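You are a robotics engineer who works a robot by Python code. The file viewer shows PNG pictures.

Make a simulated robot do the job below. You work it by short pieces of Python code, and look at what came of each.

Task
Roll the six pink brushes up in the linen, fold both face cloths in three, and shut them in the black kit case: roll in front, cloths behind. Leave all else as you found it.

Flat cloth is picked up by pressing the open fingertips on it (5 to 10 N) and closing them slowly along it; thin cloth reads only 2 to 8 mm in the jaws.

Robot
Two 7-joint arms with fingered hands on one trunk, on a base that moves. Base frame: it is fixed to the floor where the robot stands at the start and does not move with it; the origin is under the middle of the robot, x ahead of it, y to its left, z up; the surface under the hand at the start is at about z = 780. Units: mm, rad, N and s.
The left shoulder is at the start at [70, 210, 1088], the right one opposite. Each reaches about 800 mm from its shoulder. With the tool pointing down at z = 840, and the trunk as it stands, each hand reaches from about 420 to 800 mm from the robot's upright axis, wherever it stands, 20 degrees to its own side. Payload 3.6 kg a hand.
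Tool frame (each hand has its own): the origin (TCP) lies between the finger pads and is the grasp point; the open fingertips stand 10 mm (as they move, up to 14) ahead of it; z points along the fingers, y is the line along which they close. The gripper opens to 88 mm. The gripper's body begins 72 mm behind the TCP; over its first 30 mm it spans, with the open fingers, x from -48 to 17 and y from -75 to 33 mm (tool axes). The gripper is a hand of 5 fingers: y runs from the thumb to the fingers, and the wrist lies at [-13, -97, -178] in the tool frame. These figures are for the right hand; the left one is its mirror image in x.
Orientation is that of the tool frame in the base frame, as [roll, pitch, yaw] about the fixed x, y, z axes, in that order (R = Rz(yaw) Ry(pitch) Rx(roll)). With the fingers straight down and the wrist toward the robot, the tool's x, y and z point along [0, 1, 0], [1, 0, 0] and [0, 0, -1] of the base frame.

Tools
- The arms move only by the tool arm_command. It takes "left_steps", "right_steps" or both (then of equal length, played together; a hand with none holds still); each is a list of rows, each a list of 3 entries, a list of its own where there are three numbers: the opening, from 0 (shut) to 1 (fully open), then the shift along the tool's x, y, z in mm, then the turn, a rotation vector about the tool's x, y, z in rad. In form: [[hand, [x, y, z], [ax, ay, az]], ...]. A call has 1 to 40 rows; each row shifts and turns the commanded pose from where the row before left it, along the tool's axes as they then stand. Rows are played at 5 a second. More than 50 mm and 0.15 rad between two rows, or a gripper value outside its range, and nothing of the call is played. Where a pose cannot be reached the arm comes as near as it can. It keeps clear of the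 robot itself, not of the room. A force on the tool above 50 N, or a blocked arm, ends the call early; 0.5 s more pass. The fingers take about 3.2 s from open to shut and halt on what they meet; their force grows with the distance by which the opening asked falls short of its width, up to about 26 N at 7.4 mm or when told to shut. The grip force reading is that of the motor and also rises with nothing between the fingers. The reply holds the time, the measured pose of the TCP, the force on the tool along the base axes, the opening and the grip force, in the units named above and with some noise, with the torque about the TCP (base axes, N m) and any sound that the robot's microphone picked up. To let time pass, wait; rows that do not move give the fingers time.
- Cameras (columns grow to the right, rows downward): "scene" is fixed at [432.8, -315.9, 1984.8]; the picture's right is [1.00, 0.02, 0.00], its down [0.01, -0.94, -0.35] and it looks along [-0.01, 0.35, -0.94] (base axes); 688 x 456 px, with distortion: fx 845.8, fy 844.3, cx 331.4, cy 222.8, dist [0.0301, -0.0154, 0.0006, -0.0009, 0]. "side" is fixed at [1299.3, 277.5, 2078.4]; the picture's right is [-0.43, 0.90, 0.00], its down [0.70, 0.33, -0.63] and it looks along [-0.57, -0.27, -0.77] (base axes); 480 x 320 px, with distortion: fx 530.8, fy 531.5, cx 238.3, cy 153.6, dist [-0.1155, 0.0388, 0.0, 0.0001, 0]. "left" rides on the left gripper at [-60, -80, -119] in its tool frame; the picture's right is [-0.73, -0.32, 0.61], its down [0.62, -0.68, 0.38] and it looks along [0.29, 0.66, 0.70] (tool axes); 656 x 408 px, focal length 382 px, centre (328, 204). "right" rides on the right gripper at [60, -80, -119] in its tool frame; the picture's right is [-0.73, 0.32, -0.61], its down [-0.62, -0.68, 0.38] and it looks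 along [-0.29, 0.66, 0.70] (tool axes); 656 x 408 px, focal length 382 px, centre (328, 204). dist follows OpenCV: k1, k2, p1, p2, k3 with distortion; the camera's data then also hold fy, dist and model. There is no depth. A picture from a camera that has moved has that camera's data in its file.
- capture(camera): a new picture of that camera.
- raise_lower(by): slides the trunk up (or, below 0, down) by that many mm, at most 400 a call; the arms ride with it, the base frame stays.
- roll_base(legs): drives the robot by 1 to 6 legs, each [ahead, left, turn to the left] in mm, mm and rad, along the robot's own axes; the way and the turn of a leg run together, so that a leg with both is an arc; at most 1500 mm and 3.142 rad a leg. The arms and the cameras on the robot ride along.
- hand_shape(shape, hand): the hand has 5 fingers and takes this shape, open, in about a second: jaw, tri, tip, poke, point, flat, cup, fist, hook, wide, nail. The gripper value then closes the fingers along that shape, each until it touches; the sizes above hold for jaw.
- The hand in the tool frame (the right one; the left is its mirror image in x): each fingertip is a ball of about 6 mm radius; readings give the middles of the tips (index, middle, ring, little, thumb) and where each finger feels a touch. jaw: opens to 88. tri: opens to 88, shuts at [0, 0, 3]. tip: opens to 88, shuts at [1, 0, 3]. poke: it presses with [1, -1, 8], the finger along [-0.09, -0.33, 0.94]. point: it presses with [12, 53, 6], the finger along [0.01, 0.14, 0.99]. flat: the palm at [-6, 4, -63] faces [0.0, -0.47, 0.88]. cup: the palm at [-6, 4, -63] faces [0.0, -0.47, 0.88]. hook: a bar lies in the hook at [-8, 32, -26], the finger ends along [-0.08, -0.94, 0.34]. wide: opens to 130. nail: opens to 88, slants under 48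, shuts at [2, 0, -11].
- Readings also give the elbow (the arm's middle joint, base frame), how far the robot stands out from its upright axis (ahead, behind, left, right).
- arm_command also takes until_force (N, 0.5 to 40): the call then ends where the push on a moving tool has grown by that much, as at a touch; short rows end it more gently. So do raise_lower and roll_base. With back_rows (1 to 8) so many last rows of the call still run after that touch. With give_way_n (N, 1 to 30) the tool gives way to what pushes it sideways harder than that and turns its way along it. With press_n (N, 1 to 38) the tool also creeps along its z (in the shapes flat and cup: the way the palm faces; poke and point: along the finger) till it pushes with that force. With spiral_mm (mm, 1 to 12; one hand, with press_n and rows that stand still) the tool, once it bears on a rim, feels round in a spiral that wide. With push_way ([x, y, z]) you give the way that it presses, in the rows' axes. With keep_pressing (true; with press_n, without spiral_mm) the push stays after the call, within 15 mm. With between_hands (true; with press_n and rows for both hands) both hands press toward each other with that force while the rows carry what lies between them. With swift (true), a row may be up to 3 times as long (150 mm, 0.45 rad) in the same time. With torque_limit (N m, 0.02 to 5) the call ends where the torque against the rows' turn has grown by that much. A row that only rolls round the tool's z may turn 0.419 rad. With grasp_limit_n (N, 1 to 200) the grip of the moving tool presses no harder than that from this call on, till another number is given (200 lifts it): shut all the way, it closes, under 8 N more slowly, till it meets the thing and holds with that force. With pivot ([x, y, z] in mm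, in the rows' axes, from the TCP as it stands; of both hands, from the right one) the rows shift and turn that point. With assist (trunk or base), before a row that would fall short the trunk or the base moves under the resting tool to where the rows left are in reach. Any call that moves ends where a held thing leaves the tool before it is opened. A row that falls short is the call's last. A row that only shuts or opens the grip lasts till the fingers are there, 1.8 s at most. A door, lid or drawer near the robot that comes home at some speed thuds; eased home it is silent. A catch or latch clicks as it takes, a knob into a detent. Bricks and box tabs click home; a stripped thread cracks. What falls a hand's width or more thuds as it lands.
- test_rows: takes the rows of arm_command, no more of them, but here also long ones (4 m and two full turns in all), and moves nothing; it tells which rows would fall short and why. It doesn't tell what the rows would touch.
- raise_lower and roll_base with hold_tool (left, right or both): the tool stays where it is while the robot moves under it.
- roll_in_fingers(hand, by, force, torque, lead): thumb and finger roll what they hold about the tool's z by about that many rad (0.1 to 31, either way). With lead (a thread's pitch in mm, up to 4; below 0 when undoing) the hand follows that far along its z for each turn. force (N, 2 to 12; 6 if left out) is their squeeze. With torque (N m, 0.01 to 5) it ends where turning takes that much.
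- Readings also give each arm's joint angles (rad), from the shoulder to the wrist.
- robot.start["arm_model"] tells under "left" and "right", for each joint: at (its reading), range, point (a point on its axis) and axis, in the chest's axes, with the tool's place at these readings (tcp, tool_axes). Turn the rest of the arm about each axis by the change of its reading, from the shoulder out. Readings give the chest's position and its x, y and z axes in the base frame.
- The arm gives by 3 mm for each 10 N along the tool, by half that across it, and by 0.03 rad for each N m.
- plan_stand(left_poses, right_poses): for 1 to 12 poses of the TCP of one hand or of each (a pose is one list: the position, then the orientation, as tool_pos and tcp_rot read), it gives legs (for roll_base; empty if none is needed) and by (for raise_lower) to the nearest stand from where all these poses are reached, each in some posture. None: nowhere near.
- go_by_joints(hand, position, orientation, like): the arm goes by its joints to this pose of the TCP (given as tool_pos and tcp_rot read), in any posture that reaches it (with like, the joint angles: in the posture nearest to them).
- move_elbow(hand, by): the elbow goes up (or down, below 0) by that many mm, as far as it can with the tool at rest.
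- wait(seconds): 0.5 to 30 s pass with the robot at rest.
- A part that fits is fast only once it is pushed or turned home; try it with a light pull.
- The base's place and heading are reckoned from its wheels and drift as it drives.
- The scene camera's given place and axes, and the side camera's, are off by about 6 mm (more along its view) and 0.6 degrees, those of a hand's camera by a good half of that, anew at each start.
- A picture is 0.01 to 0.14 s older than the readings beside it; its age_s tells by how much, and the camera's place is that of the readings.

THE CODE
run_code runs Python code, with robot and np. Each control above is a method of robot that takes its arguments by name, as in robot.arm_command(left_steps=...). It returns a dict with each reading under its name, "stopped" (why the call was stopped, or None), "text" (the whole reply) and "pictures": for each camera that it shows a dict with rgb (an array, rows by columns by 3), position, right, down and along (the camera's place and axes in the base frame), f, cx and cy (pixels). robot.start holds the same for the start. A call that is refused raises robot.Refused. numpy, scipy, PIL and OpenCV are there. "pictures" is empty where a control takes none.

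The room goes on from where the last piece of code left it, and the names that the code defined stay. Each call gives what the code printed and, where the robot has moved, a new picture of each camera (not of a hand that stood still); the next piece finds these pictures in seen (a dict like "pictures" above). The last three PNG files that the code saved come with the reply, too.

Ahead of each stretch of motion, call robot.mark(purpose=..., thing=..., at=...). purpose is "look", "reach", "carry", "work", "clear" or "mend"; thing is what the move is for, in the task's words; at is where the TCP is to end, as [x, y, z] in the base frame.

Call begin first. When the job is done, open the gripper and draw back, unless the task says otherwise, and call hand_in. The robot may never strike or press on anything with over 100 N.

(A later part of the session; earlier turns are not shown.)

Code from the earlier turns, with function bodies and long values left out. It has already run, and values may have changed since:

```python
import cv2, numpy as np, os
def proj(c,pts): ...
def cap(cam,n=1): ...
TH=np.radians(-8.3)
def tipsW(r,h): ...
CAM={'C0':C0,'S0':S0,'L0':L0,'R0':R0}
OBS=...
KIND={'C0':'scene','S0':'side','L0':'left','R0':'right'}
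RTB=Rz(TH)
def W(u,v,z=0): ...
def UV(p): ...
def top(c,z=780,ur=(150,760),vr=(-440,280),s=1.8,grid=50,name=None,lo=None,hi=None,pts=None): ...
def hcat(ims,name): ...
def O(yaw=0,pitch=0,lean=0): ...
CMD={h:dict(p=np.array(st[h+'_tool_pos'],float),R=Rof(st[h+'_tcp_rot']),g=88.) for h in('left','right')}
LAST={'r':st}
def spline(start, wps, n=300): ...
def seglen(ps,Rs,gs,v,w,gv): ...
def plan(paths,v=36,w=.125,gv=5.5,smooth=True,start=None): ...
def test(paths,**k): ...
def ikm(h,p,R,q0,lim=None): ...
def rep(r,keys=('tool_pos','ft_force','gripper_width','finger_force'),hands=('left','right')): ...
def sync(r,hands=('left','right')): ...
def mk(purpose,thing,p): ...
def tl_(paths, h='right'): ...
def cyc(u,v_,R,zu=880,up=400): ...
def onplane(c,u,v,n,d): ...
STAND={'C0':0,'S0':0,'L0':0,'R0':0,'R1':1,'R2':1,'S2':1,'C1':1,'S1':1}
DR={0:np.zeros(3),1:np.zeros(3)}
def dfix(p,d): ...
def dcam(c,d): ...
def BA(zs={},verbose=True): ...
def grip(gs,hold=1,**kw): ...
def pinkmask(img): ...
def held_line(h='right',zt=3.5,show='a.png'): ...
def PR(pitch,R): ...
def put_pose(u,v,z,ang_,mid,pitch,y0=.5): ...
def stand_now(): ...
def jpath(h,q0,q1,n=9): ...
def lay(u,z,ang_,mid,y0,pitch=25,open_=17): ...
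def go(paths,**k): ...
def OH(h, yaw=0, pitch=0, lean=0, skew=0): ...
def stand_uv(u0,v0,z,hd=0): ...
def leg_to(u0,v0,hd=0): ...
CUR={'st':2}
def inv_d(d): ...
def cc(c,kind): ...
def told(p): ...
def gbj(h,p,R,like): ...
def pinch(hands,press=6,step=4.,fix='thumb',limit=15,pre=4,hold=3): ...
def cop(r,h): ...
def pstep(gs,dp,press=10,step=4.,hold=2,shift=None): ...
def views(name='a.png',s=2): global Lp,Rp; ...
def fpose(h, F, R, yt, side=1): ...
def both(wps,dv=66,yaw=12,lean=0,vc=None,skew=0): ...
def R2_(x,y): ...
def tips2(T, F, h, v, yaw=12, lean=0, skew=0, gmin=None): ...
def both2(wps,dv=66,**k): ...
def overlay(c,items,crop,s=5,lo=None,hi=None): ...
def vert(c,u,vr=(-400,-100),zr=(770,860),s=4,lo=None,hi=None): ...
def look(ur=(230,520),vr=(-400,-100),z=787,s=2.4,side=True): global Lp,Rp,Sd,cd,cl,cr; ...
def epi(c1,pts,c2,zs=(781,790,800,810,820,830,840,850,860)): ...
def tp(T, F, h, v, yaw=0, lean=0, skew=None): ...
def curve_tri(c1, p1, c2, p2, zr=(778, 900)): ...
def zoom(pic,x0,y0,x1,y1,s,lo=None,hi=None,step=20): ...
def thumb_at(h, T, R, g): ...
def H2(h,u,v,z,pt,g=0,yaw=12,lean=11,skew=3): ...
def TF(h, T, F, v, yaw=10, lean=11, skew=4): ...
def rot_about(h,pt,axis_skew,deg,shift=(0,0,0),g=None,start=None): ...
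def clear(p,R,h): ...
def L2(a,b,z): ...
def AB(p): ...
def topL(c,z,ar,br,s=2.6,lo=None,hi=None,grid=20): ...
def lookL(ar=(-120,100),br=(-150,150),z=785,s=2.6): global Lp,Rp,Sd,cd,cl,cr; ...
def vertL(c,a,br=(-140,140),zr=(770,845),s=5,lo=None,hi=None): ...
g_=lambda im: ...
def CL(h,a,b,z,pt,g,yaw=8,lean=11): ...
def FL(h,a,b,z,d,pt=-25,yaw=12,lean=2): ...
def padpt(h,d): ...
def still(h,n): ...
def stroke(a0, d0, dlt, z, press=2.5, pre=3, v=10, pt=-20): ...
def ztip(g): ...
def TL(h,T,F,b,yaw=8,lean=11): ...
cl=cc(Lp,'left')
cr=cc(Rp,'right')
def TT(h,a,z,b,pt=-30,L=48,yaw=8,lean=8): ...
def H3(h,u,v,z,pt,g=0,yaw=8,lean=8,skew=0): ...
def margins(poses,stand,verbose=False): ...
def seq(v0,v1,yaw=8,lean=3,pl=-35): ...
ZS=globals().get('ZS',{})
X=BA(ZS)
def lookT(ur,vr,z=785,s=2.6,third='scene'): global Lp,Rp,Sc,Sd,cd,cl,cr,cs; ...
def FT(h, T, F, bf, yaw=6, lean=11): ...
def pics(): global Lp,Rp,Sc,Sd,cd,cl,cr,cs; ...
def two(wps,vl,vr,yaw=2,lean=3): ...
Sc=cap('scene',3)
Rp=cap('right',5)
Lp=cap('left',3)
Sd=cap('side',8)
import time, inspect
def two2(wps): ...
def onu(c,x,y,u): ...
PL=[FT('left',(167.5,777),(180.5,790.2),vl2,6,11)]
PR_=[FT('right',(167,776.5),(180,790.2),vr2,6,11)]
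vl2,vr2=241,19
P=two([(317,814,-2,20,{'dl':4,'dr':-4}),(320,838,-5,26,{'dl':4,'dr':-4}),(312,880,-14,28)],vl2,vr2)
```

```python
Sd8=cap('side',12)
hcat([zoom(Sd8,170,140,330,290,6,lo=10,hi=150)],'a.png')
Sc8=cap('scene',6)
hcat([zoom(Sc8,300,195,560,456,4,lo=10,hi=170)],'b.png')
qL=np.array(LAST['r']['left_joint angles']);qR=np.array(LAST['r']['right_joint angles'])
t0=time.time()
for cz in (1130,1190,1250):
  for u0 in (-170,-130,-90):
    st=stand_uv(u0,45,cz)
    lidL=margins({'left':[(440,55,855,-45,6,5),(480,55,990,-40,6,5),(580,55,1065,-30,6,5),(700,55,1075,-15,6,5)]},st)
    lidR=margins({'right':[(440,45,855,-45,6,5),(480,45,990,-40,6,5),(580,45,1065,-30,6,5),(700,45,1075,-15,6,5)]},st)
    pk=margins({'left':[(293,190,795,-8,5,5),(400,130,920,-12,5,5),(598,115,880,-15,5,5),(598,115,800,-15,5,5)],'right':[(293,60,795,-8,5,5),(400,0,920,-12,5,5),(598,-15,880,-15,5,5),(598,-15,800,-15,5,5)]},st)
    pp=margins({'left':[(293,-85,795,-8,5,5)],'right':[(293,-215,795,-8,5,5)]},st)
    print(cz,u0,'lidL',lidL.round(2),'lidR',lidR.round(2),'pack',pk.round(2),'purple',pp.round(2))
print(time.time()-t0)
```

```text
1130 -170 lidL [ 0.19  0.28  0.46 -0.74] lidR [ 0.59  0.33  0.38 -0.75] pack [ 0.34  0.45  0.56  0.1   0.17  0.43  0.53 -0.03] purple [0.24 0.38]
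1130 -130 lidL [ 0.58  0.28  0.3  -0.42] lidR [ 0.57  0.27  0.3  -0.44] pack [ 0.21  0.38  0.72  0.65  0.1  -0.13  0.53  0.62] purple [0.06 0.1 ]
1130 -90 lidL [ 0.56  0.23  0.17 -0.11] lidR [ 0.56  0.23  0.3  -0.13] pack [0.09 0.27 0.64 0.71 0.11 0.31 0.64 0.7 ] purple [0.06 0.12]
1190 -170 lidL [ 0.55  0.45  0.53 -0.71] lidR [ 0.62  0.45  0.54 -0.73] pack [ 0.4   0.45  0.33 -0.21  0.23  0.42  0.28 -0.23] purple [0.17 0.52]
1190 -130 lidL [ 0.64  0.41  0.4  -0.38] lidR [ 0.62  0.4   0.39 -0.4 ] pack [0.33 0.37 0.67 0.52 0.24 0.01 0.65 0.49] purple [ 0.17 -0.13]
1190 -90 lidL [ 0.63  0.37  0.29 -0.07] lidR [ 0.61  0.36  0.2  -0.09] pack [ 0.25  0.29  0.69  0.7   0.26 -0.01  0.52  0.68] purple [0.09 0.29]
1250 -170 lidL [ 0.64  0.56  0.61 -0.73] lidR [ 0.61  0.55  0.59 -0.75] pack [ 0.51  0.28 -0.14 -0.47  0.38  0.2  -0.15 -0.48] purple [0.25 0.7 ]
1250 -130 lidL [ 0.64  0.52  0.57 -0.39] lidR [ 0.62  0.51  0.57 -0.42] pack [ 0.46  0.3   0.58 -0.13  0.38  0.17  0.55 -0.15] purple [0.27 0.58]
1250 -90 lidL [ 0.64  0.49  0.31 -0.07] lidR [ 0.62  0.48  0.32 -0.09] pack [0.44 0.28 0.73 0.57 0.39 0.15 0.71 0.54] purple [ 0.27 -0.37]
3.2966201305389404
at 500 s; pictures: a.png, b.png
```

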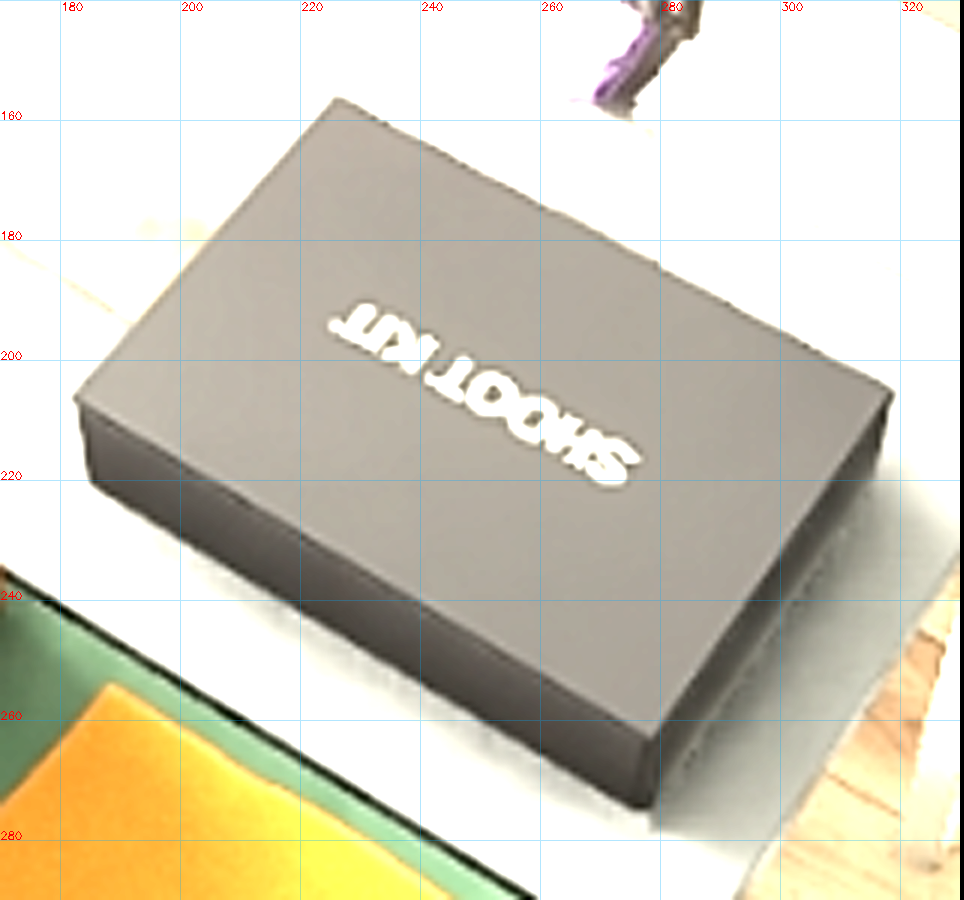

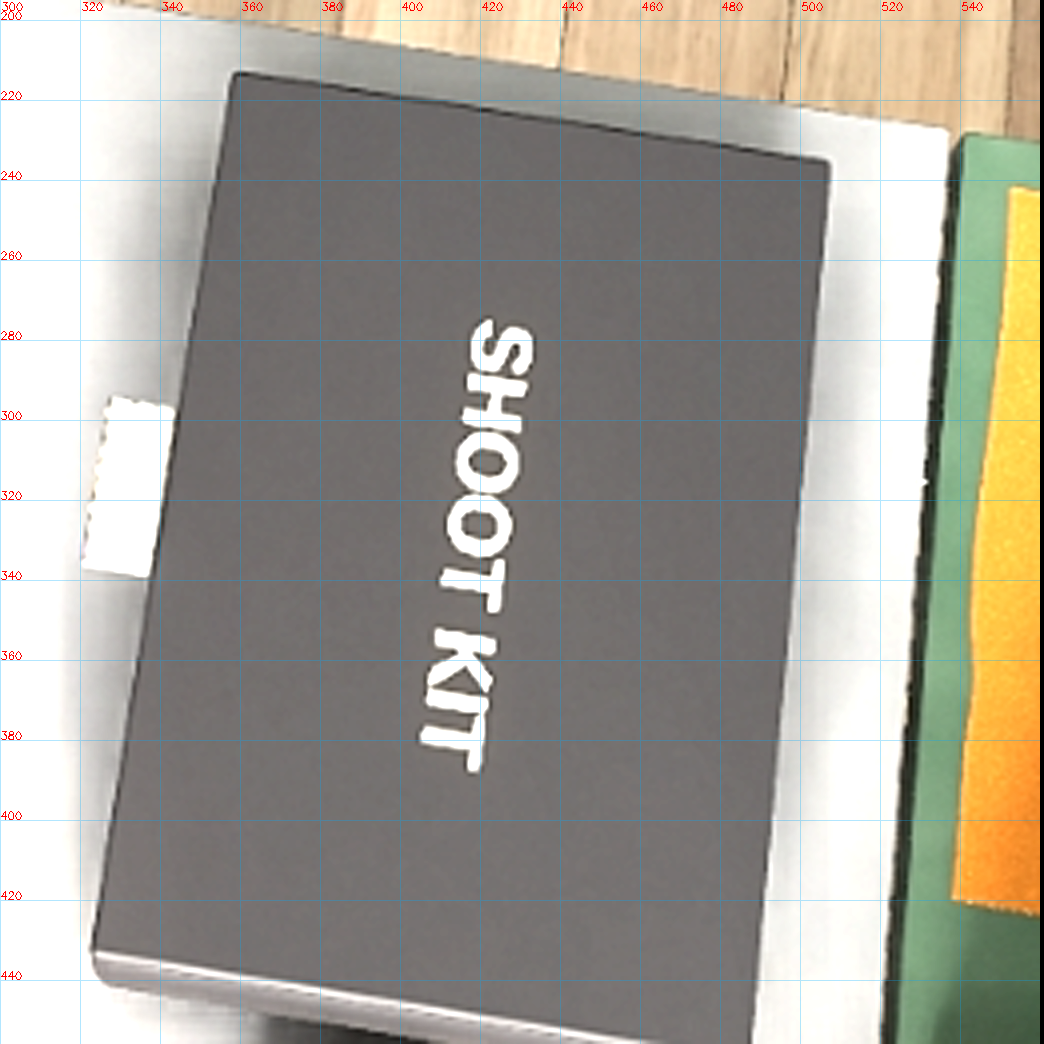

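```python
t0=time.time()
for cz in (1220,1270):
 for v0 in (-10,20):
  for u0 in (-100,-70):
    st=stand_uv(u0,v0,cz)
    lidR=margins({'right':[(440,45,855,-45,6,5),(480,45,990,-40,6,5),(580,45,1065,-32,6,5),(700,45,1070,-28,6,5),(745,45,1055,-32,6,5)]},st)
    pk=margins({'left':[(293,190,795,-8,5,5),(400,130,920,-12,5,5),(598,115,880,-15,5,5),(598,115,800,-15,5,5)],'right':[(293,60,795,-8,5,5),(400,0,920,-12,5,5),(598,-15,880,-15,5,5),(598,-15,800,-15,5,5)]},st)
    pp=margins({'left':[(293,50,900,-8,5,5),(293,-85,795,-8,5,5),(293,-85,900,-8,5,5)],'right':[(293,-100,900,-8,5,5),(293,-215,795,-8,5,5),(293,-215,900,-8,5,5)]},st)
    rr=margins({'left':[(545,-50,900,-8,8,8),(545,-210,795,-8,8,8)],'right':[(545,-150,900,-8,8,8),(545,-302,795,-8,8,8)]},st)
    print(cz,v0,u0,'lidR',lidR.round(2),'pack',pk.round(2),'purple',pp.round(2),'roll',rr.round(2))
print(time.time()-t0)
```

```text
1220 -10 -100 lidR [ 0.51  0.38  0.36 -0.1  -0.45] pack [0.37 0.38 0.8  0.74 0.28 0.08 0.56 0.39] purple [0.08 0.1  0.17 0.09 0.37 0.08] roll [ 0.5  -0.39  0.71  0.92]
1220 -10 -70 lidR [ 0.51  0.36  0.22  0.32 -0.19] pack [0.3  0.27 0.73 0.84 0.29 0.07 0.56 0.53] purple [ 0.06  0.29  0.08  0.04  0.3  -0.  ] roll [ 0.39 -0.2   0.64  1.06]
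1220 20 -100 lidR [ 0.57  0.41  0.31  0.11 -0.36] pack [0.36 0.3  0.77 0.67 0.3  0.08 0.65 0.5 ] purple [0.1  0.11 0.16 0.02 0.39 0.1 ] roll [ 0.48 -0.55  0.75  0.85]
1220 20 -70 lidR [ 0.57  0.39  0.23  0.39 -0.1 ] pack [0.29 0.17 0.69 0.77 0.32 0.07 0.55 0.62] purple [0.09 0.26 0.06 0.01 0.32 0.02] roll [ 0.53 -0.36  0.66  1.05]
1270 -10 -100 lidR [ 0.5   0.46  0.38 -0.15 -0.53] pack [ 0.53  0.41  0.8   0.42  0.37  0.2   0.48 -0.13] purple [0.15 0.36 0.17 0.1  0.54 0.21] roll [ 0.53 -0.61  0.75  0.67]
1270 -10 -70 lidR [ 0.51  0.44  0.31  0.29 -0.26] pack [0.47 0.35 0.8  0.73 0.38 0.2  0.58 0.39] purple [0.21 0.37 0.18 0.08 0.47 0.13] roll [ 0.55 -0.42  0.77  0.91]
1270 20 -100 lidR [ 0.56  0.49  0.38 -0.06 -0.44] pack [ 0.53  0.34  0.71  0.34  0.4   0.21  0.57 -0.06] purple [0.21 0.33 0.15 0.16 0.55 0.23] roll [ 0.44 -0.76  0.7   0.58]
1270 20 -70 lidR [ 0.57  0.48  0.33  0.41 -0.17] pack [0.46 0.24 0.77 0.66 0.41 0.2  0.67 0.49] purple [0.23 0.33 0.16 0.14 0.49 0.15] roll [ 0.51 -0.57  0.72  0.84]
3.771059036254883
at 500 s; pictures: none, as the robot has not moved
```

```python
def cur_stand():
    x,y,h=LAST['r']['robot x, y, heading'];return UV([x,y,0])[:2],h-TH
print(cur_stand())
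def emu(P,u0,v0,dz=0):
    (cu,cv),_=cur_stand();d=W(cu-u0,cv-v0,-dz)
    Q={h:[(p+d,R,g) for p,R,g in x] for h,x in P.items()}
    return '\n'.join(l for l in test(Q,v=48,w=.145).split('\n') if 'fingertips' not in l)
def pair(u,vc,z,pt,g=100,half=65,yaw=5,lean=5): return H3('left',u,vc+half,z,pt,g,yaw,lean),H3('right',u,vc-half,z,pt,g,yaw,lean)
def PP(lst): 
    x=[pair(*w) for w in lst];return {'left':[a for a,b in x],'right':[b for a,b in x]}
for u0 in(-80,-110):
    print(u0,'white',emu(PP([(300,125,860,-8),(293,125,795,-8),(300,110,900,-8),(450,60,930,-12),(598,50,890,-15),(598,50,800,-15)]),u0,15))
    print(u0,'purple',emu(PP([(400,0,920,-10),(300,-150,870,-8),(293,-150,795,-8),(300,-140,900,-8),(450,-20,930,-12),(598,50,890,-15),(598,50,820,-15)]),u0,15))
    print(u0,'lid',emu({'right':[H3('right',*w,20,6,5) for w in [(400,45,855,-45),(440,45,855,-45),(480,45,990,-40),(580,45,1065,-32),(700,45,1070,-28),(740,45,1057,-36)]]},u0,15))
```

```text
(array([-315.89,   -5.66]), 0.007862327915529349)
-80 white every row is in reach
-80 purple every row is in reach
-80 lid right hand would fall short: row 28 (row 28: the arm is stretched; short by 15.0 mm and 0.035 rad; the last pose is in reach with the trunk moved by -100.0 mm; with assist the robot looks for a place from which the rows are in reach)
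-110 white every row is in reach
-110 purple every row is in reach
-110 lid right hand would fall short: row 22, 23 (row 22: the arm is stretched; short by 26.0 mm and 0.052 rad; no clear posture reaches the last pose from here; it does with the base 100.0 mm ahead and 0.0 to the left; with assist the robot looks for a place from which the rows are in reach)
at 500 s; pictures: scene, side
```

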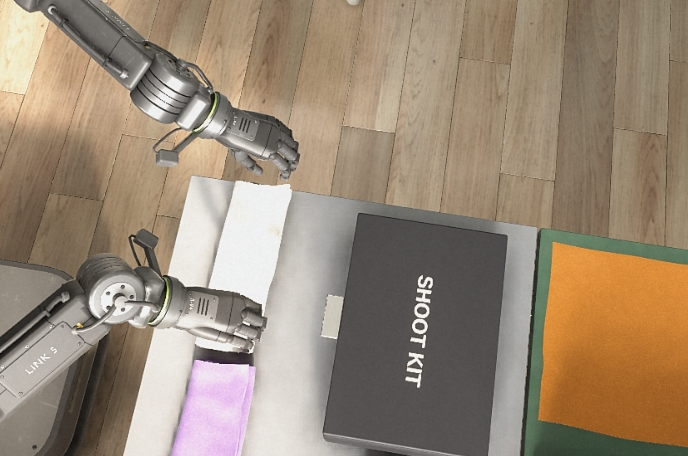

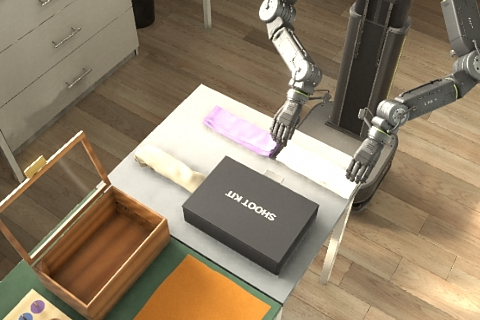

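```python
Lp0,Rp0,cl0,cr0=Lp,Rp,cl,cr
leg=leg_to(-70,18);print(leg)
mk('reach','black kit case',CMD['right']['p'])
r=robot.roll_base(legs=[leg],hold_tool='both');LAST['r']=r;print(r['stopped']);rep(r);sync(r)
print(cur_stand(),r['chest position'])
pics()
```

```text
[245.98337579176513, 22.693439634153435, -0.007862327915529349]
None
t 505.6 stopped: None
  left uvz [308.   240.58 878.7 ] ypl [ -1.88 -13.6   -2.71] F [-0.04  0.3  -0.1 ] w 26.9 grip 0.1 {}
  right uvz [309.15  20.04 880.  ] ypl [  2.58 -13.78   2.18] F [ 0.44 -1.65 -1.  ] w 27.1 grip 0.1 {}
   {'stopped': None, 'text': 'time: 505.6\nleft_tool_pos: [339.5, 193.6, 878.7]\nleft_tcp_rot: [2.904, 0.046, 1.382]\nleft_ft_force: [0.0, 0.3, -0.1]\nleft_torque: [-0.02, -0.02, -0.03]\nleft_gripper_width: 26.9\nleft_finger_force: 0.1\nleft_shape: wide\nleft_fingertips: [[-5.4, 19.9, 2.5], [9.0, 20.0, 2.6], [22.5, 19.3, 0.0], [35.7, 22.3, -10.6], [0.0, -20.1, 2.1]]\nleft_joint angles: [0.002, 1.169, -0.833, 2.354, -0.192, -0.983, 1.401]\nleft_elbow: [90.0, 492.0, 1110.0]\nright_tool_pos: [308.8, -24.8, 880.0]\nright_tcp_rot: [2.901, -0.037, 1.48]\nright_ft_force: [0.2, -1.7, -1.0]\nright_torque: [0.18, -0.03, 0.16]\nright_gripper_width: 27.1\nright_finger_force: 0.1\nright_shape: wide\nright_fingertips: [[5.5, 19.7, 3.3], [-8.5, 20.3, 3.1], [-22.7, 19.8, 0.0], [-35.9, 21.6, -10.3], [-0.1, -20.2, 1.8]]\nright_joint angles: [0.075, 0.279, -1.004, 2.145, -0.503, -1.415, 0.979]\nright_elbow: [2.0, -258.0, 951.0]\ntrunk travel left (down, up): [-786.0, 154.0]\nrobot x, y, heading: [-68.5, 22.9, -0.147]\nstands out: [420.0, 270.0, 560.0, 340.0]\nchest position: [-65.6, 26.5, 1250.1]\nchest axes: [[0.9901, -0.1404, -0.001], [0.1404, 0.9901, -0.001], [0.0011, 0.0008, 1.0]]', 'time': 505.6, 'trunk travel left (down, up)': [-786.0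, 154.0], 'robot x, y, heading': [-68.5, 22.9, -0.147], 'stands out': [420.0, 270.0, 560.0, 340.0], 'chest position': [-65.6, 26.5, 1250.1], 'chest axes': [[0.9901, -0.1404, -0.001], [0.1404, 0.9901, -0.001], [0.0011, 0.0008, 1.0]], 'pictures': {}}
(array([-71.09,  12.77]), -0.002137672084470632) [-65.6, 26.5, 1250.1]
at 506 s; pictures: scene, right, left, side, a.png
```

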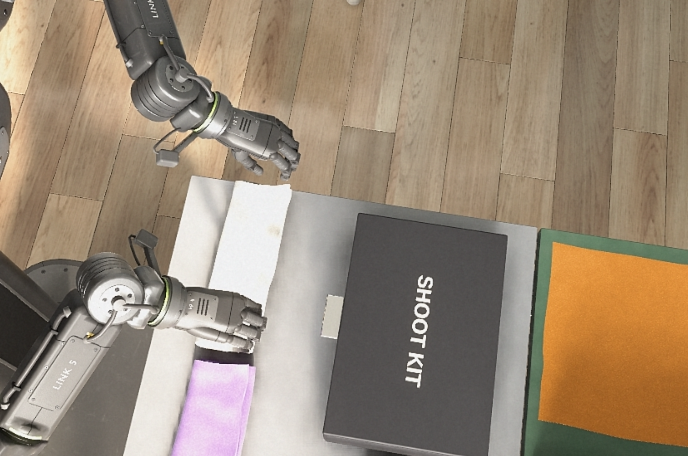

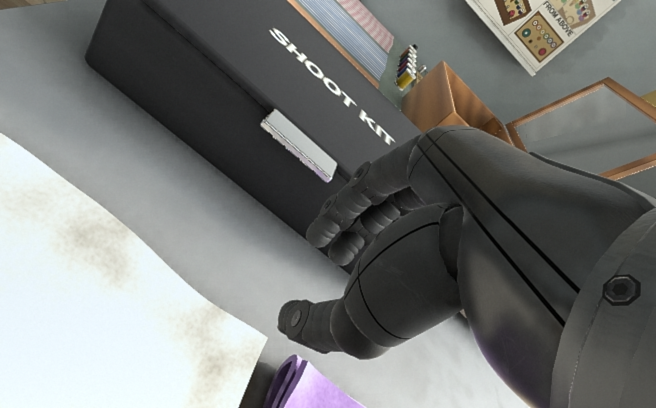

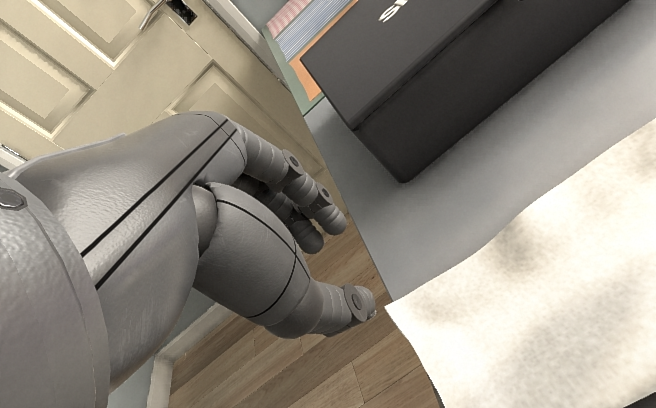

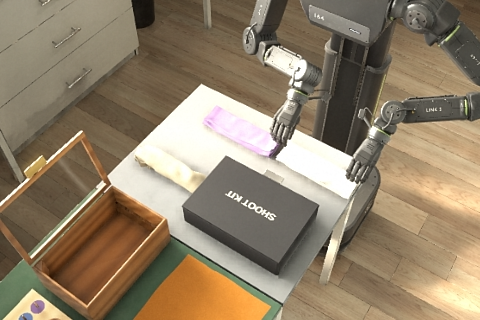

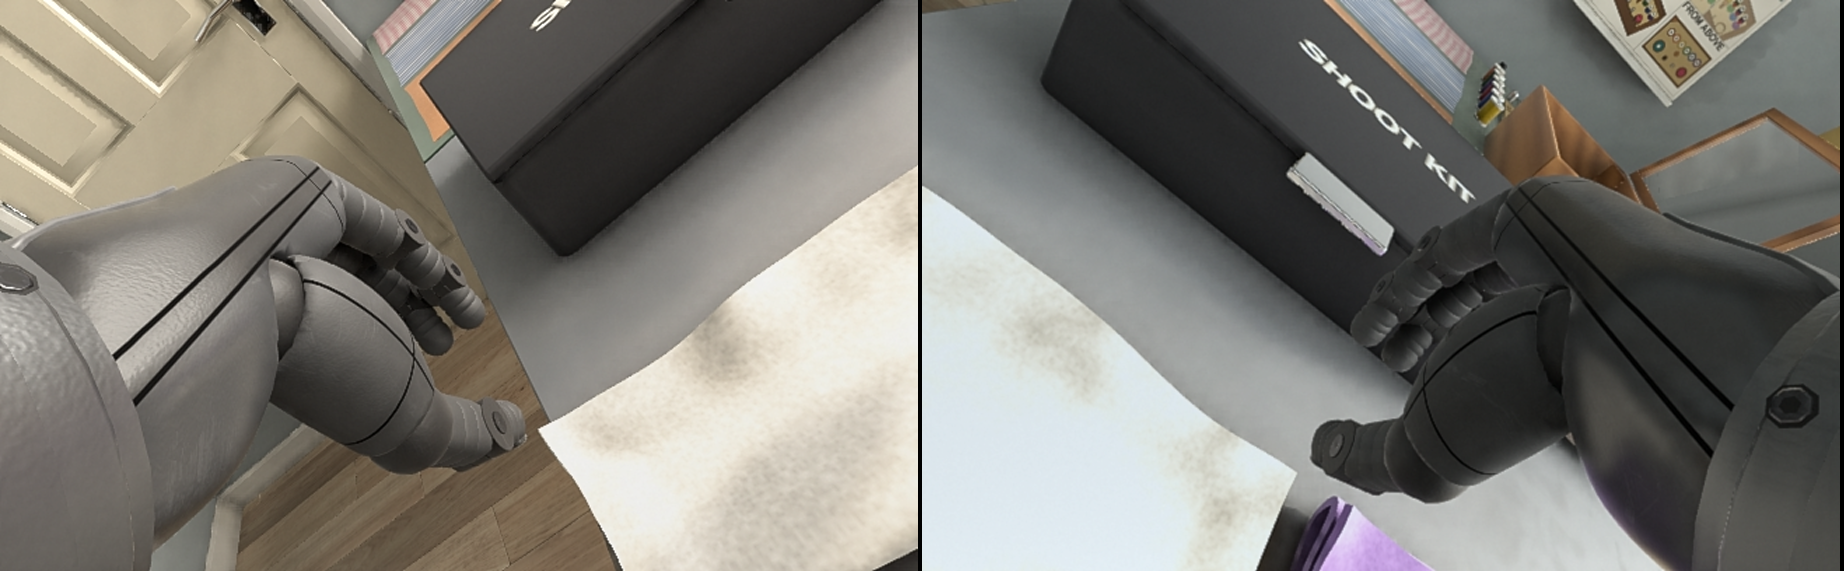

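```python
print(DR); print(ZS)
for k in X:
    if 'tab' in k or 'lid' in k or 'case' in k.lower() or k in('NL','NR','FL','FR'): print(k,AB(told(X[k])),proj(cr,told(X[k])[None]).round(1),proj(cl,told(X[k])[None]).round(1))
print(list(X))
hcat([zoom(Rp,240,90,360,200,7,step=10),zoom(Lp,285,40,425,200,5,step=10,lo=0,hi=160)],'a.png')
```

```text
{0: array([0., 0., 0.]), 1: array([-0.76,  0.13, -1.05]), 2: array([-0.99, -5.57, -6.15]), 3: array([-5.41, -6.1 , -4.24])}
{'tNL': (780, 1.5), 'tFL': (780, 1.5), 'linFL': (781.5, 1.5), 'box': (780, 1.5), 'b4': (786.5, 1.5), 'b3': (786.5, 1.5), 'b4f': (786.5, 1.5), 'boxR': (780, 1.5)}
lidNL [447.5 206.8 858.7] [[124.8 -36.7]] [[343.9 119.2]]
lidFL [661.  207.1 858.2] [[251.5 -40.7]] [[298.7  54.1]]
lidNR [ 449.2 -106.2  855.7] [[452.9 262.7]] [[ 776.7 -264.9]]
lidFR [ 662.1 -105.   855.7] [[442.9 151.6]] [[ 527.  -167.2]]
tabNR [423.6  20.8 856.2] [[333.  176.5]] [[604.5 -85. ]]
tabFR [445.7  20.9 857.3] [[339.9 161.2]] [[574.9 -83.9]]
tabFL [445.3  79.4 856.9] [[278.1 106.7]] [[495.1 -11.3]]
tabNL [422.1  78.5 856.2] [[267.3 120.1]] [[519.   -8.2]]
['lidNL', 'lidFL', 'lidNR', 'lidFR', 'tNL', 'tFL', 'oNL', 'oNR', 'wFL', 'b1', 'b2', 'b4', 'b6', 'b3', 'b4t', 'b4f', 'linFL', 'box', 'boxR', 'boxT', 'tabNR', 'tabFR', 'tabFL', 'tabNL', 'pflap', 'pfold', 'wFR']
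at 506 s; pictures: a.png
```

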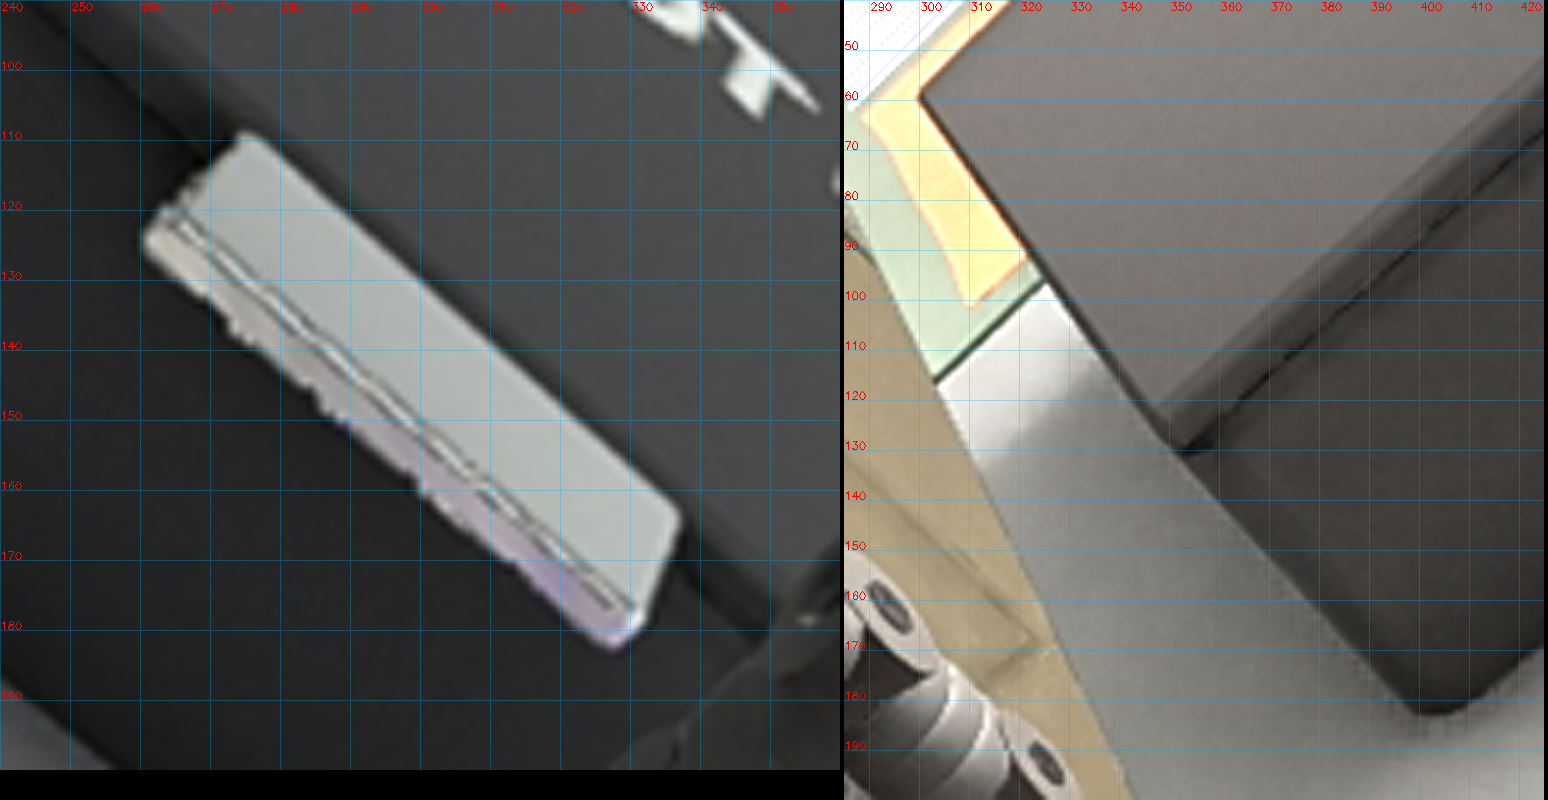

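```python
def addcam(name,pic,kind,st,obs):
    CAM[name]=pic;KIND[name]=kind;STAND[name]=st
    for k,uv in obs.items(): OBS.setdefault(k,{})[name]=uv
print(type(CAM[list(CAM)[-1]]),list(CAM[list(CAM)[-1]].keys()))
DR[4]=DR[3].copy()
addcam('R40',Rp,'right',4,{'tabNR':(331,178),'tabFR':(337.5,163.3),'tabFL':(275,108.3),'tabNL':(263.5,120)})
addcam('L40',Lp,'left',4,{'lidNL':(346.5,121.5),'lidFL':(300,59.5)})
X=BA(ZS);CUR['st']=4
for k in ['lidNL','lidFL','lidNR','lidFR','tabNR','tabFR','tabFL','tabNL','tNL','tFL']: print(k,AB(told(X[k])))
# tab thickness and lid thickness
cr=cc(Rp,'right');cl=cc(Lp,'left')
for z in(856,852,850,848): print(z,proj(cr,W(420,21,z)[None]).round(1),proj(cr,W(419,79,z)[None]).round(1),proj(cl,W(444,207,z)[None]).round(1))
```

```text
<class 'dict'> ['position', 'right', 'down', 'along', 'f', 'cx', 'cy', 'fy', 'dist', 'model', 'age_s', 'rgb']
rms 0.5473552778331827 max 2.6832663154227703
scene [-1.88 -1.21 -1.61 -5.15 -4.45 -2.72]
side [ 0.44 -0.91 -1.41  4.29 -0.48  4.16]
left [-0.24  5.37 -6.32 -1.73 -7.94 -7.65]
right [ 1.68 -0.69 -4.9  -0.66  1.23  0.04]
{0: array([0., 0., 0.]), 1: array([-0.96,  0.14, -0.46]), 2: array([-1.09, -5.51, -6.56]), 3: array([-5.31, -5.8 , -5.71]), 4: array([-1.31, -7.26, -6.62])}
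lidNL [442.8 207.1 858.5]
lidFL [656.9 209.5 855. ]
lidNR [ 445.2 -105.4  855.7]
lidFR [ 658.1 -103.8  855.6]
tabNR [419.4  21.6 856.4]
tabFR [441.5  21.7 857.1]
tabFL [440.9  80.2 856.8]
tabNL [418.1  79.7 856.3]
tNL [174.1 258.6 780.1]
tFL [712.5 260.7 779.1]
856 [[331.4 178.9]] [[264.8 121.4]] [[347.3 123.7]]
852 [[327.6 182.4]] [[261.4 125.6]] [[350.6 127.4]]
850 [[325.8 184.1]] [[259.8 127.6]] [[352.3 129.2]]
848 [[323.9 185.7]] [[258.1 129.6]] [[353.9 131. ]]
at 506 s; pictures: none, as the robot has not moved
```

```python
HG=np.array([657.,849.])
def lidp(th,r,n):
    t=np.radians(th);return HG+np.array([-r*np.cos(t)+n*np.sin(t),r*np.sin(t)+n*np.cos(t)])
def cage(th,pt,g=20,r=217,n=4,v=52,h='right',yaw=2,lean=2):
    c=lidp(th,r,n);R=OH(h,yaw,pt,lean)
    return W(c[0],v,c[1])-R@np.array([0,0,2.5]),R,g
app=[H3('right',360,42,866,-34,26,2,2),H3('right',405,52,856,-45,24,2,2),cage(0,-45,24,217,4.5)]
arc=[cage(th,pt,g) for th,pt,g in [(4,-45,21),(15,-45,20),(30,-44,19),(45,-40,18),(60,-36,18),(75,-32,18),(90,-30,19),(100,-30,20),(108,-33,22),(115,-36,24)]]
t=test({'right':app+arc});print(t[:600])
print([AB(x[0]) for x in app+arc])
mk('reach','black kit case',app[-1][0])
r=go({'right':app},v=[24,20,10])
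pics();print([list(AB(x)) for x in tipsW(r,'right')])
```

```text
right hand would fall short: row 18 (row 18: the arm is stretched; short by 24.0 mm and 0.052 rad; no clear posture reaches the last pose from here; it does with the base 100.0 mm ahead and 0.0 to the left; with assist the robot looks for a place from which the rows are in reach)
right fingertips at the last pose, as now bent (base frame): [[768.0, -53.0, 1055.0], [768.0, -68.0, 1056.0], [764.0, -81.0, 1058.0], [759.0, -94.0, 1067.0], [736.0, -55.0, 1033.0]]
[array([360.,  42., 866.]), array([405.,  52., 856.]), array([438.2,  51.9, 855.3]), array([439. ,  51.9, 869.9]), array([446.7,  51.9, 910.8]), array([469.3,  51.9, 962.8]), array([ 504.8,   51.9, 1007.2]), array([ 550.5,   51.9, 1041. ]), array([ 603.4,   51.9, 1061.8]), array([ 659.8,   51.9, 1068.2]), array([ 697.4,   51.9, 1064.2]), array([ 726.5,   51.9, 1056.2]), array([ 750.9,   51.9, 1046. ])]
rows 9 t 507.9 stopped: None
  right uvz [438.13  52.39 855.5 ] ypl [  2.58 -44.78   0.48] F [-0.3  -4.19 -1.5 ] w 25.8 grip 0.1 {}
   {'stopped': None, 'text': "time: 507.9\nleft_tool_pos: [339.7, 193.7, 878.8]\nleft_tcp_rot: [2.904, 0.046, 1.382]\nleft_ft_force: [0.6, 0.3, 0.4]\nleft_torque: [-0.01, 0.07, -0.04]\nleft_gripper_width: 26.9\nleft_finger_force: 0.0\nleft_shape: wide\nleft_fingertips: [[-5.4, 19.9, 2.5], [9.0, 20.0, 2.6], [22.5, 19.3, 0.0], [35.7, 22.3, -10.6], [0.0, -20.1, 2.1]]\nleft_joint angles: [0.002, 1.169, -0.833, 2.354, -0.192, -0.984, 1.401]\nleft_elbow: [90.0, 492.0, 1110.0]\nright_tool_pos: [441.1, -11.4, 855.5]\nright_tcp_rot: [2.36, -0.006, 1.477]\nright_ft_force: [-0.9, -4.1, -1.5]\nright_torque: [0.15, -0.17, 0.55]\nright_gripper_width: 25.8\nright_finger_force: 0.1\nright_shape: wide\nright_fingertips: [[5.2, 18.5, 3.3], [-9.2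, 18.2, 3.2], [-22.6, 19.3, -0.1], [-36.4, 20.4, -9.7], [0.1, -18.5, 2.1]]\nright_joint angles: [0.183, 0.117, -0.976, 1.534, -1.197, -0.915, 1.504]\nright_elbow: [42.0, -214.0, 951.0]\nright joints allow a turn about the tool's z of: [0.524, -2.269]\ntrunk travel left (down, up): [-786.0, 154.0]\nrobot x, y, heading: [-68.6, 22.9, -0.147]\nstands out: [540.0, 270.0, 560.0, 290.0]\nchest position: [-65.1, 26.7, 1250.1]\nchest axes: [[0.9901, -0.1404, -0.0015], [0.1404, 0.9901, -0.0012], [0.0016, 0.001, 1.0]]", 'time': 507.9, 'trunk travel left (down, up)': [-786.0, 154.0], 'robot x, y, heading': [-68.6, 22.9, -0.147], 'stands out': [540.0, 270.0, 560.0, 290.0], 'chest position': [-65.1, 26.7, 1250.1], 'chest axes': [[0.9901, -0.1404, -0.0015], [0.1404, 0.9901, -0.0012], [0.0016, 0.001, 1.0]], 'pictures': {}}
[[453.3, 58.3, 866.2], [453.8, 43.9, 866.0], [452.9, 30.4, 869.0], [447.6, 16.3, 876.5], [426.5, 52.0, 841.0]]
at 508 s; pictures: scene, right, side, a.png
```

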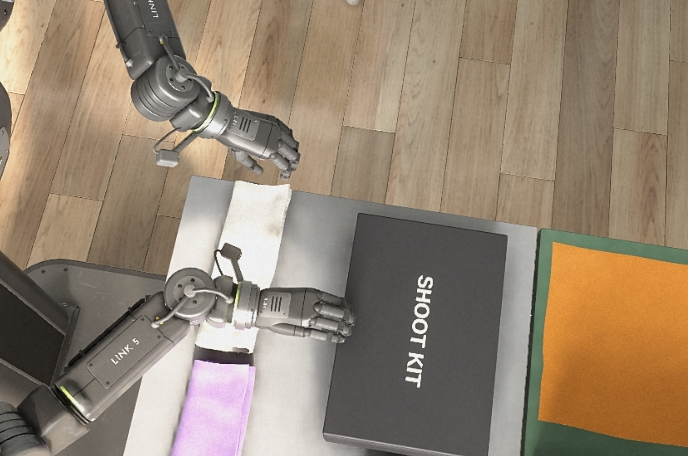

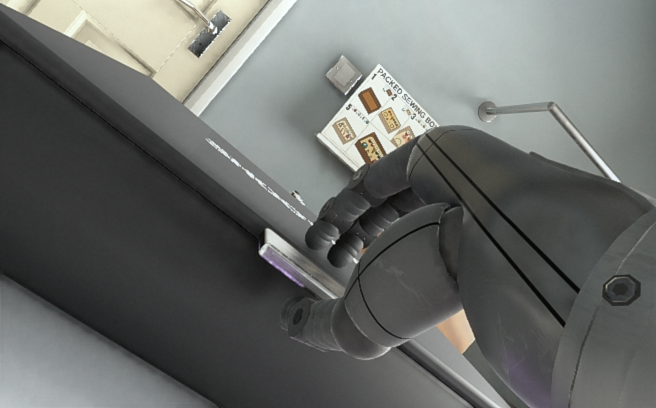

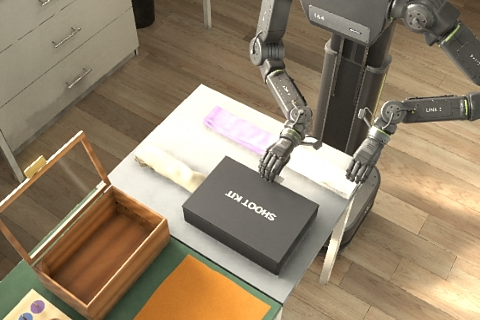

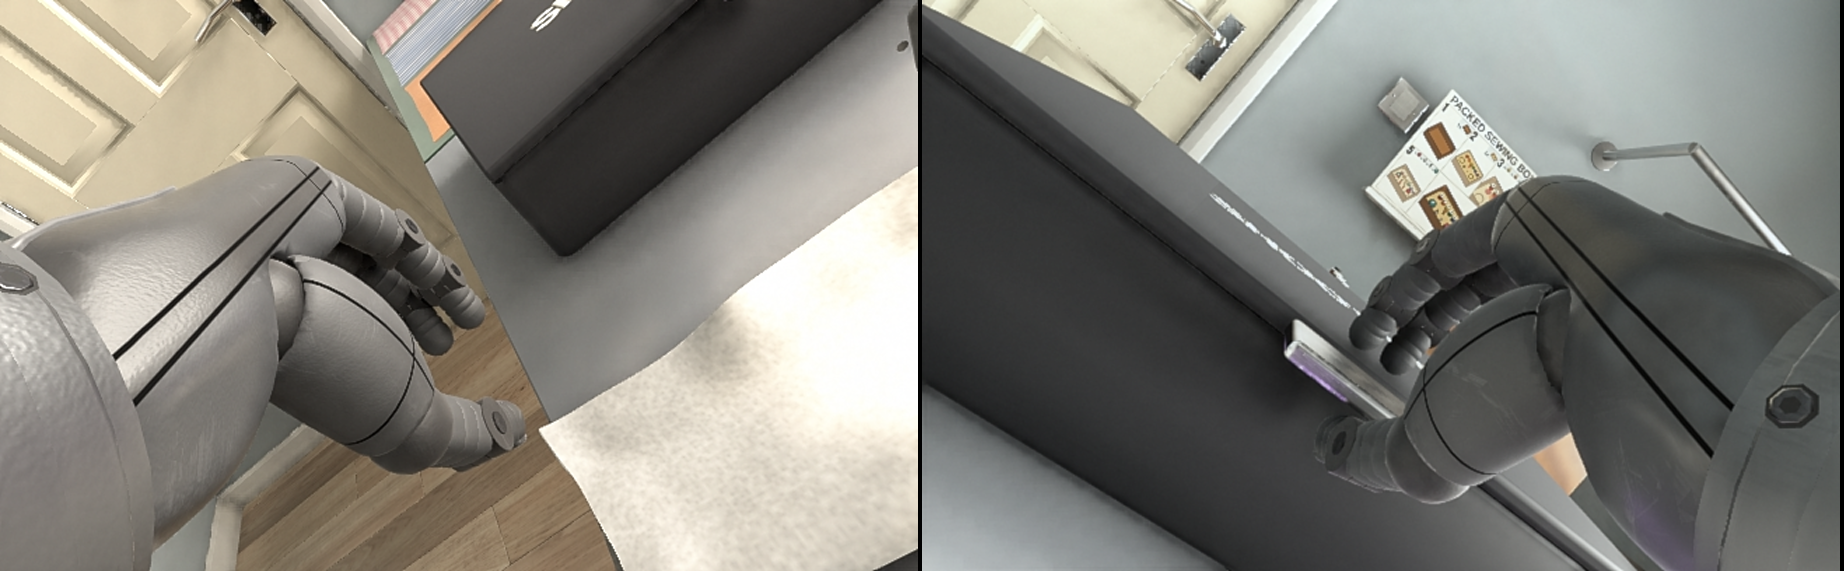

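```python
_rep=rep
def rep(r,hands=('left','right')):
    print('t',r['time'],'stopped:',r['stopped'])
    for h in hands:
        print('  ',h,'uvz',AB(np.array(r[h+'_tool_pos'])),'F',np.round(RTB.T@np.array(r[h+'_ft_force']),1),'w',r[h+'_gripper_width'],'grip',r[h+'_finger_force'])
P={'right':[cage(.5,-45,23,214,4.5),cage(3,-45,22,214),cage(10,-45,21,214)]}
mk('work','lid of the black kit case',cage(100,-30)[0])
r=go(P,v=7,until_force=10)
pics()
```

```text
rows 6 t 510.0 stopped: None
   right uvz [444.1  52.2 892.1] F [-2.8 -4.1 -2.3] w 21.9 grip 0.1
at 510 s; pictures: scene, right, side, a.png
```

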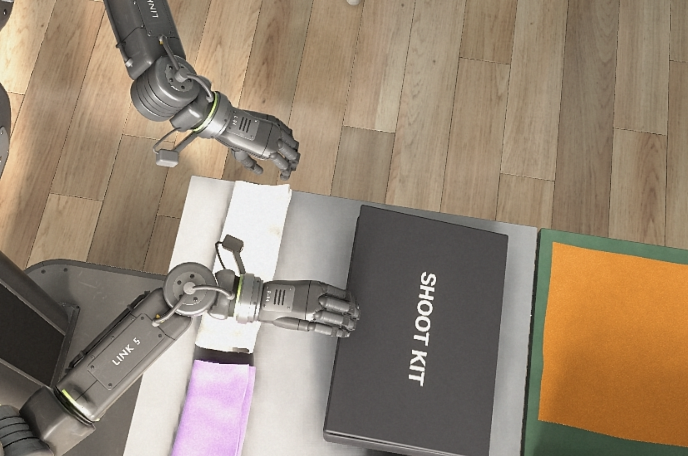

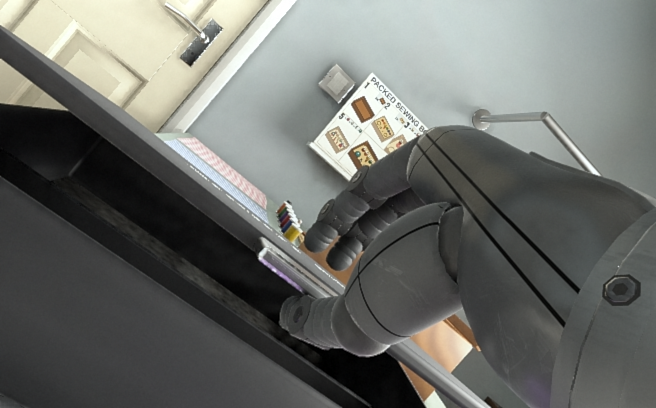

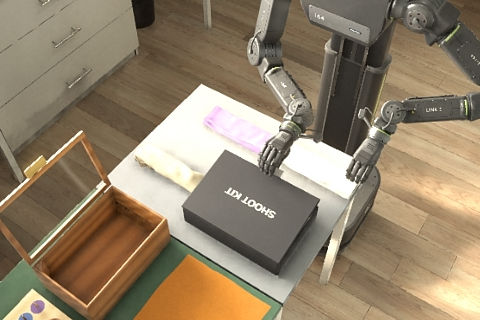

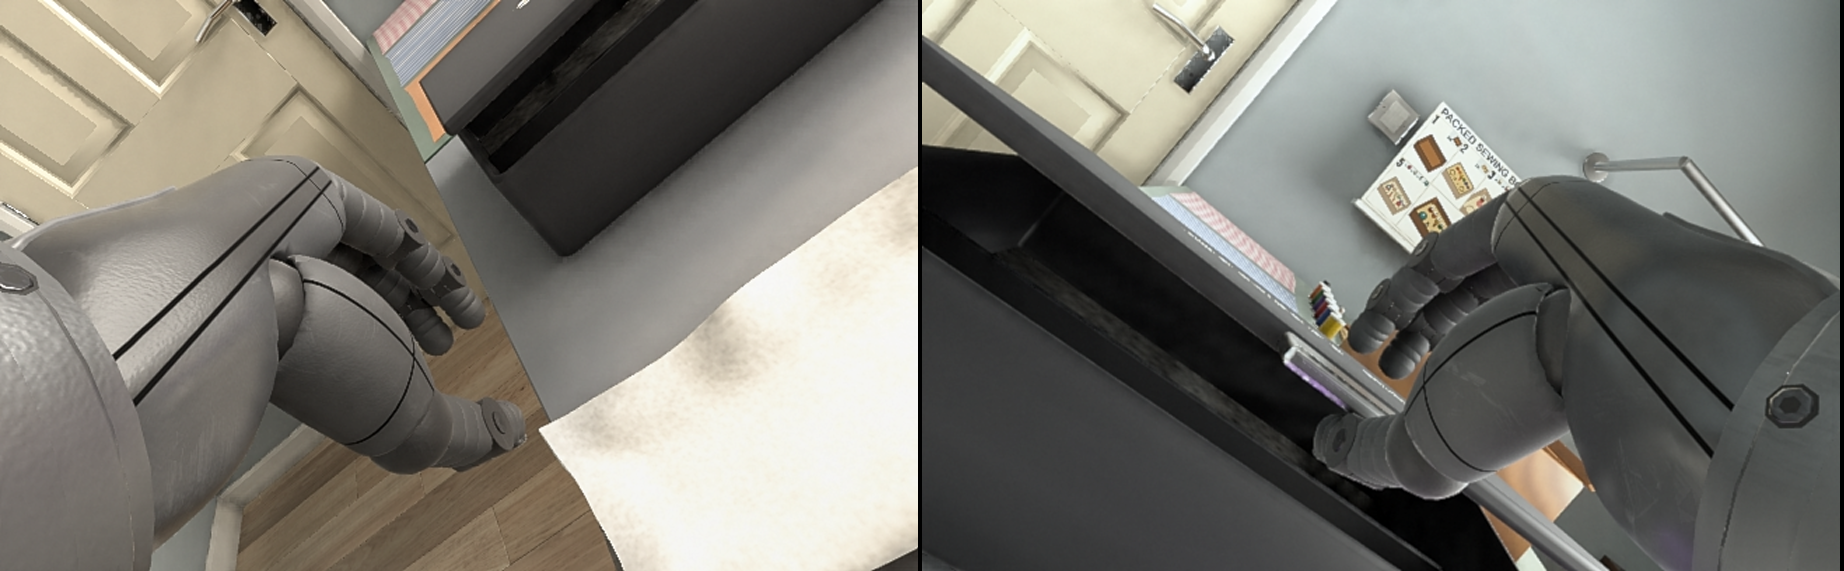

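```python
arc=[cage(th,pt,g,215) for th,pt,g in [(20,-45,20),(32,-44,19),(45,-40,18),(60,-36,18),(74,-32,18),(86,-30,18)]]
r=go({'right':arc},v=22)
pics();hcat([zoom(Sc,290,170,600,456,3,lo=0,hi=150),zoom(Sd,170,90,340,290,4,lo=0,hi=170)],'b.png')
```

```text
rows 13 t 513.1 stopped: None
   right uvz [ 644.    51.9 1066.1] F [-0.7 -2.8 -1.1] w 18.6 grip 0.0
at 513 s; pictures: scene, right, side, a.png, b.png
```

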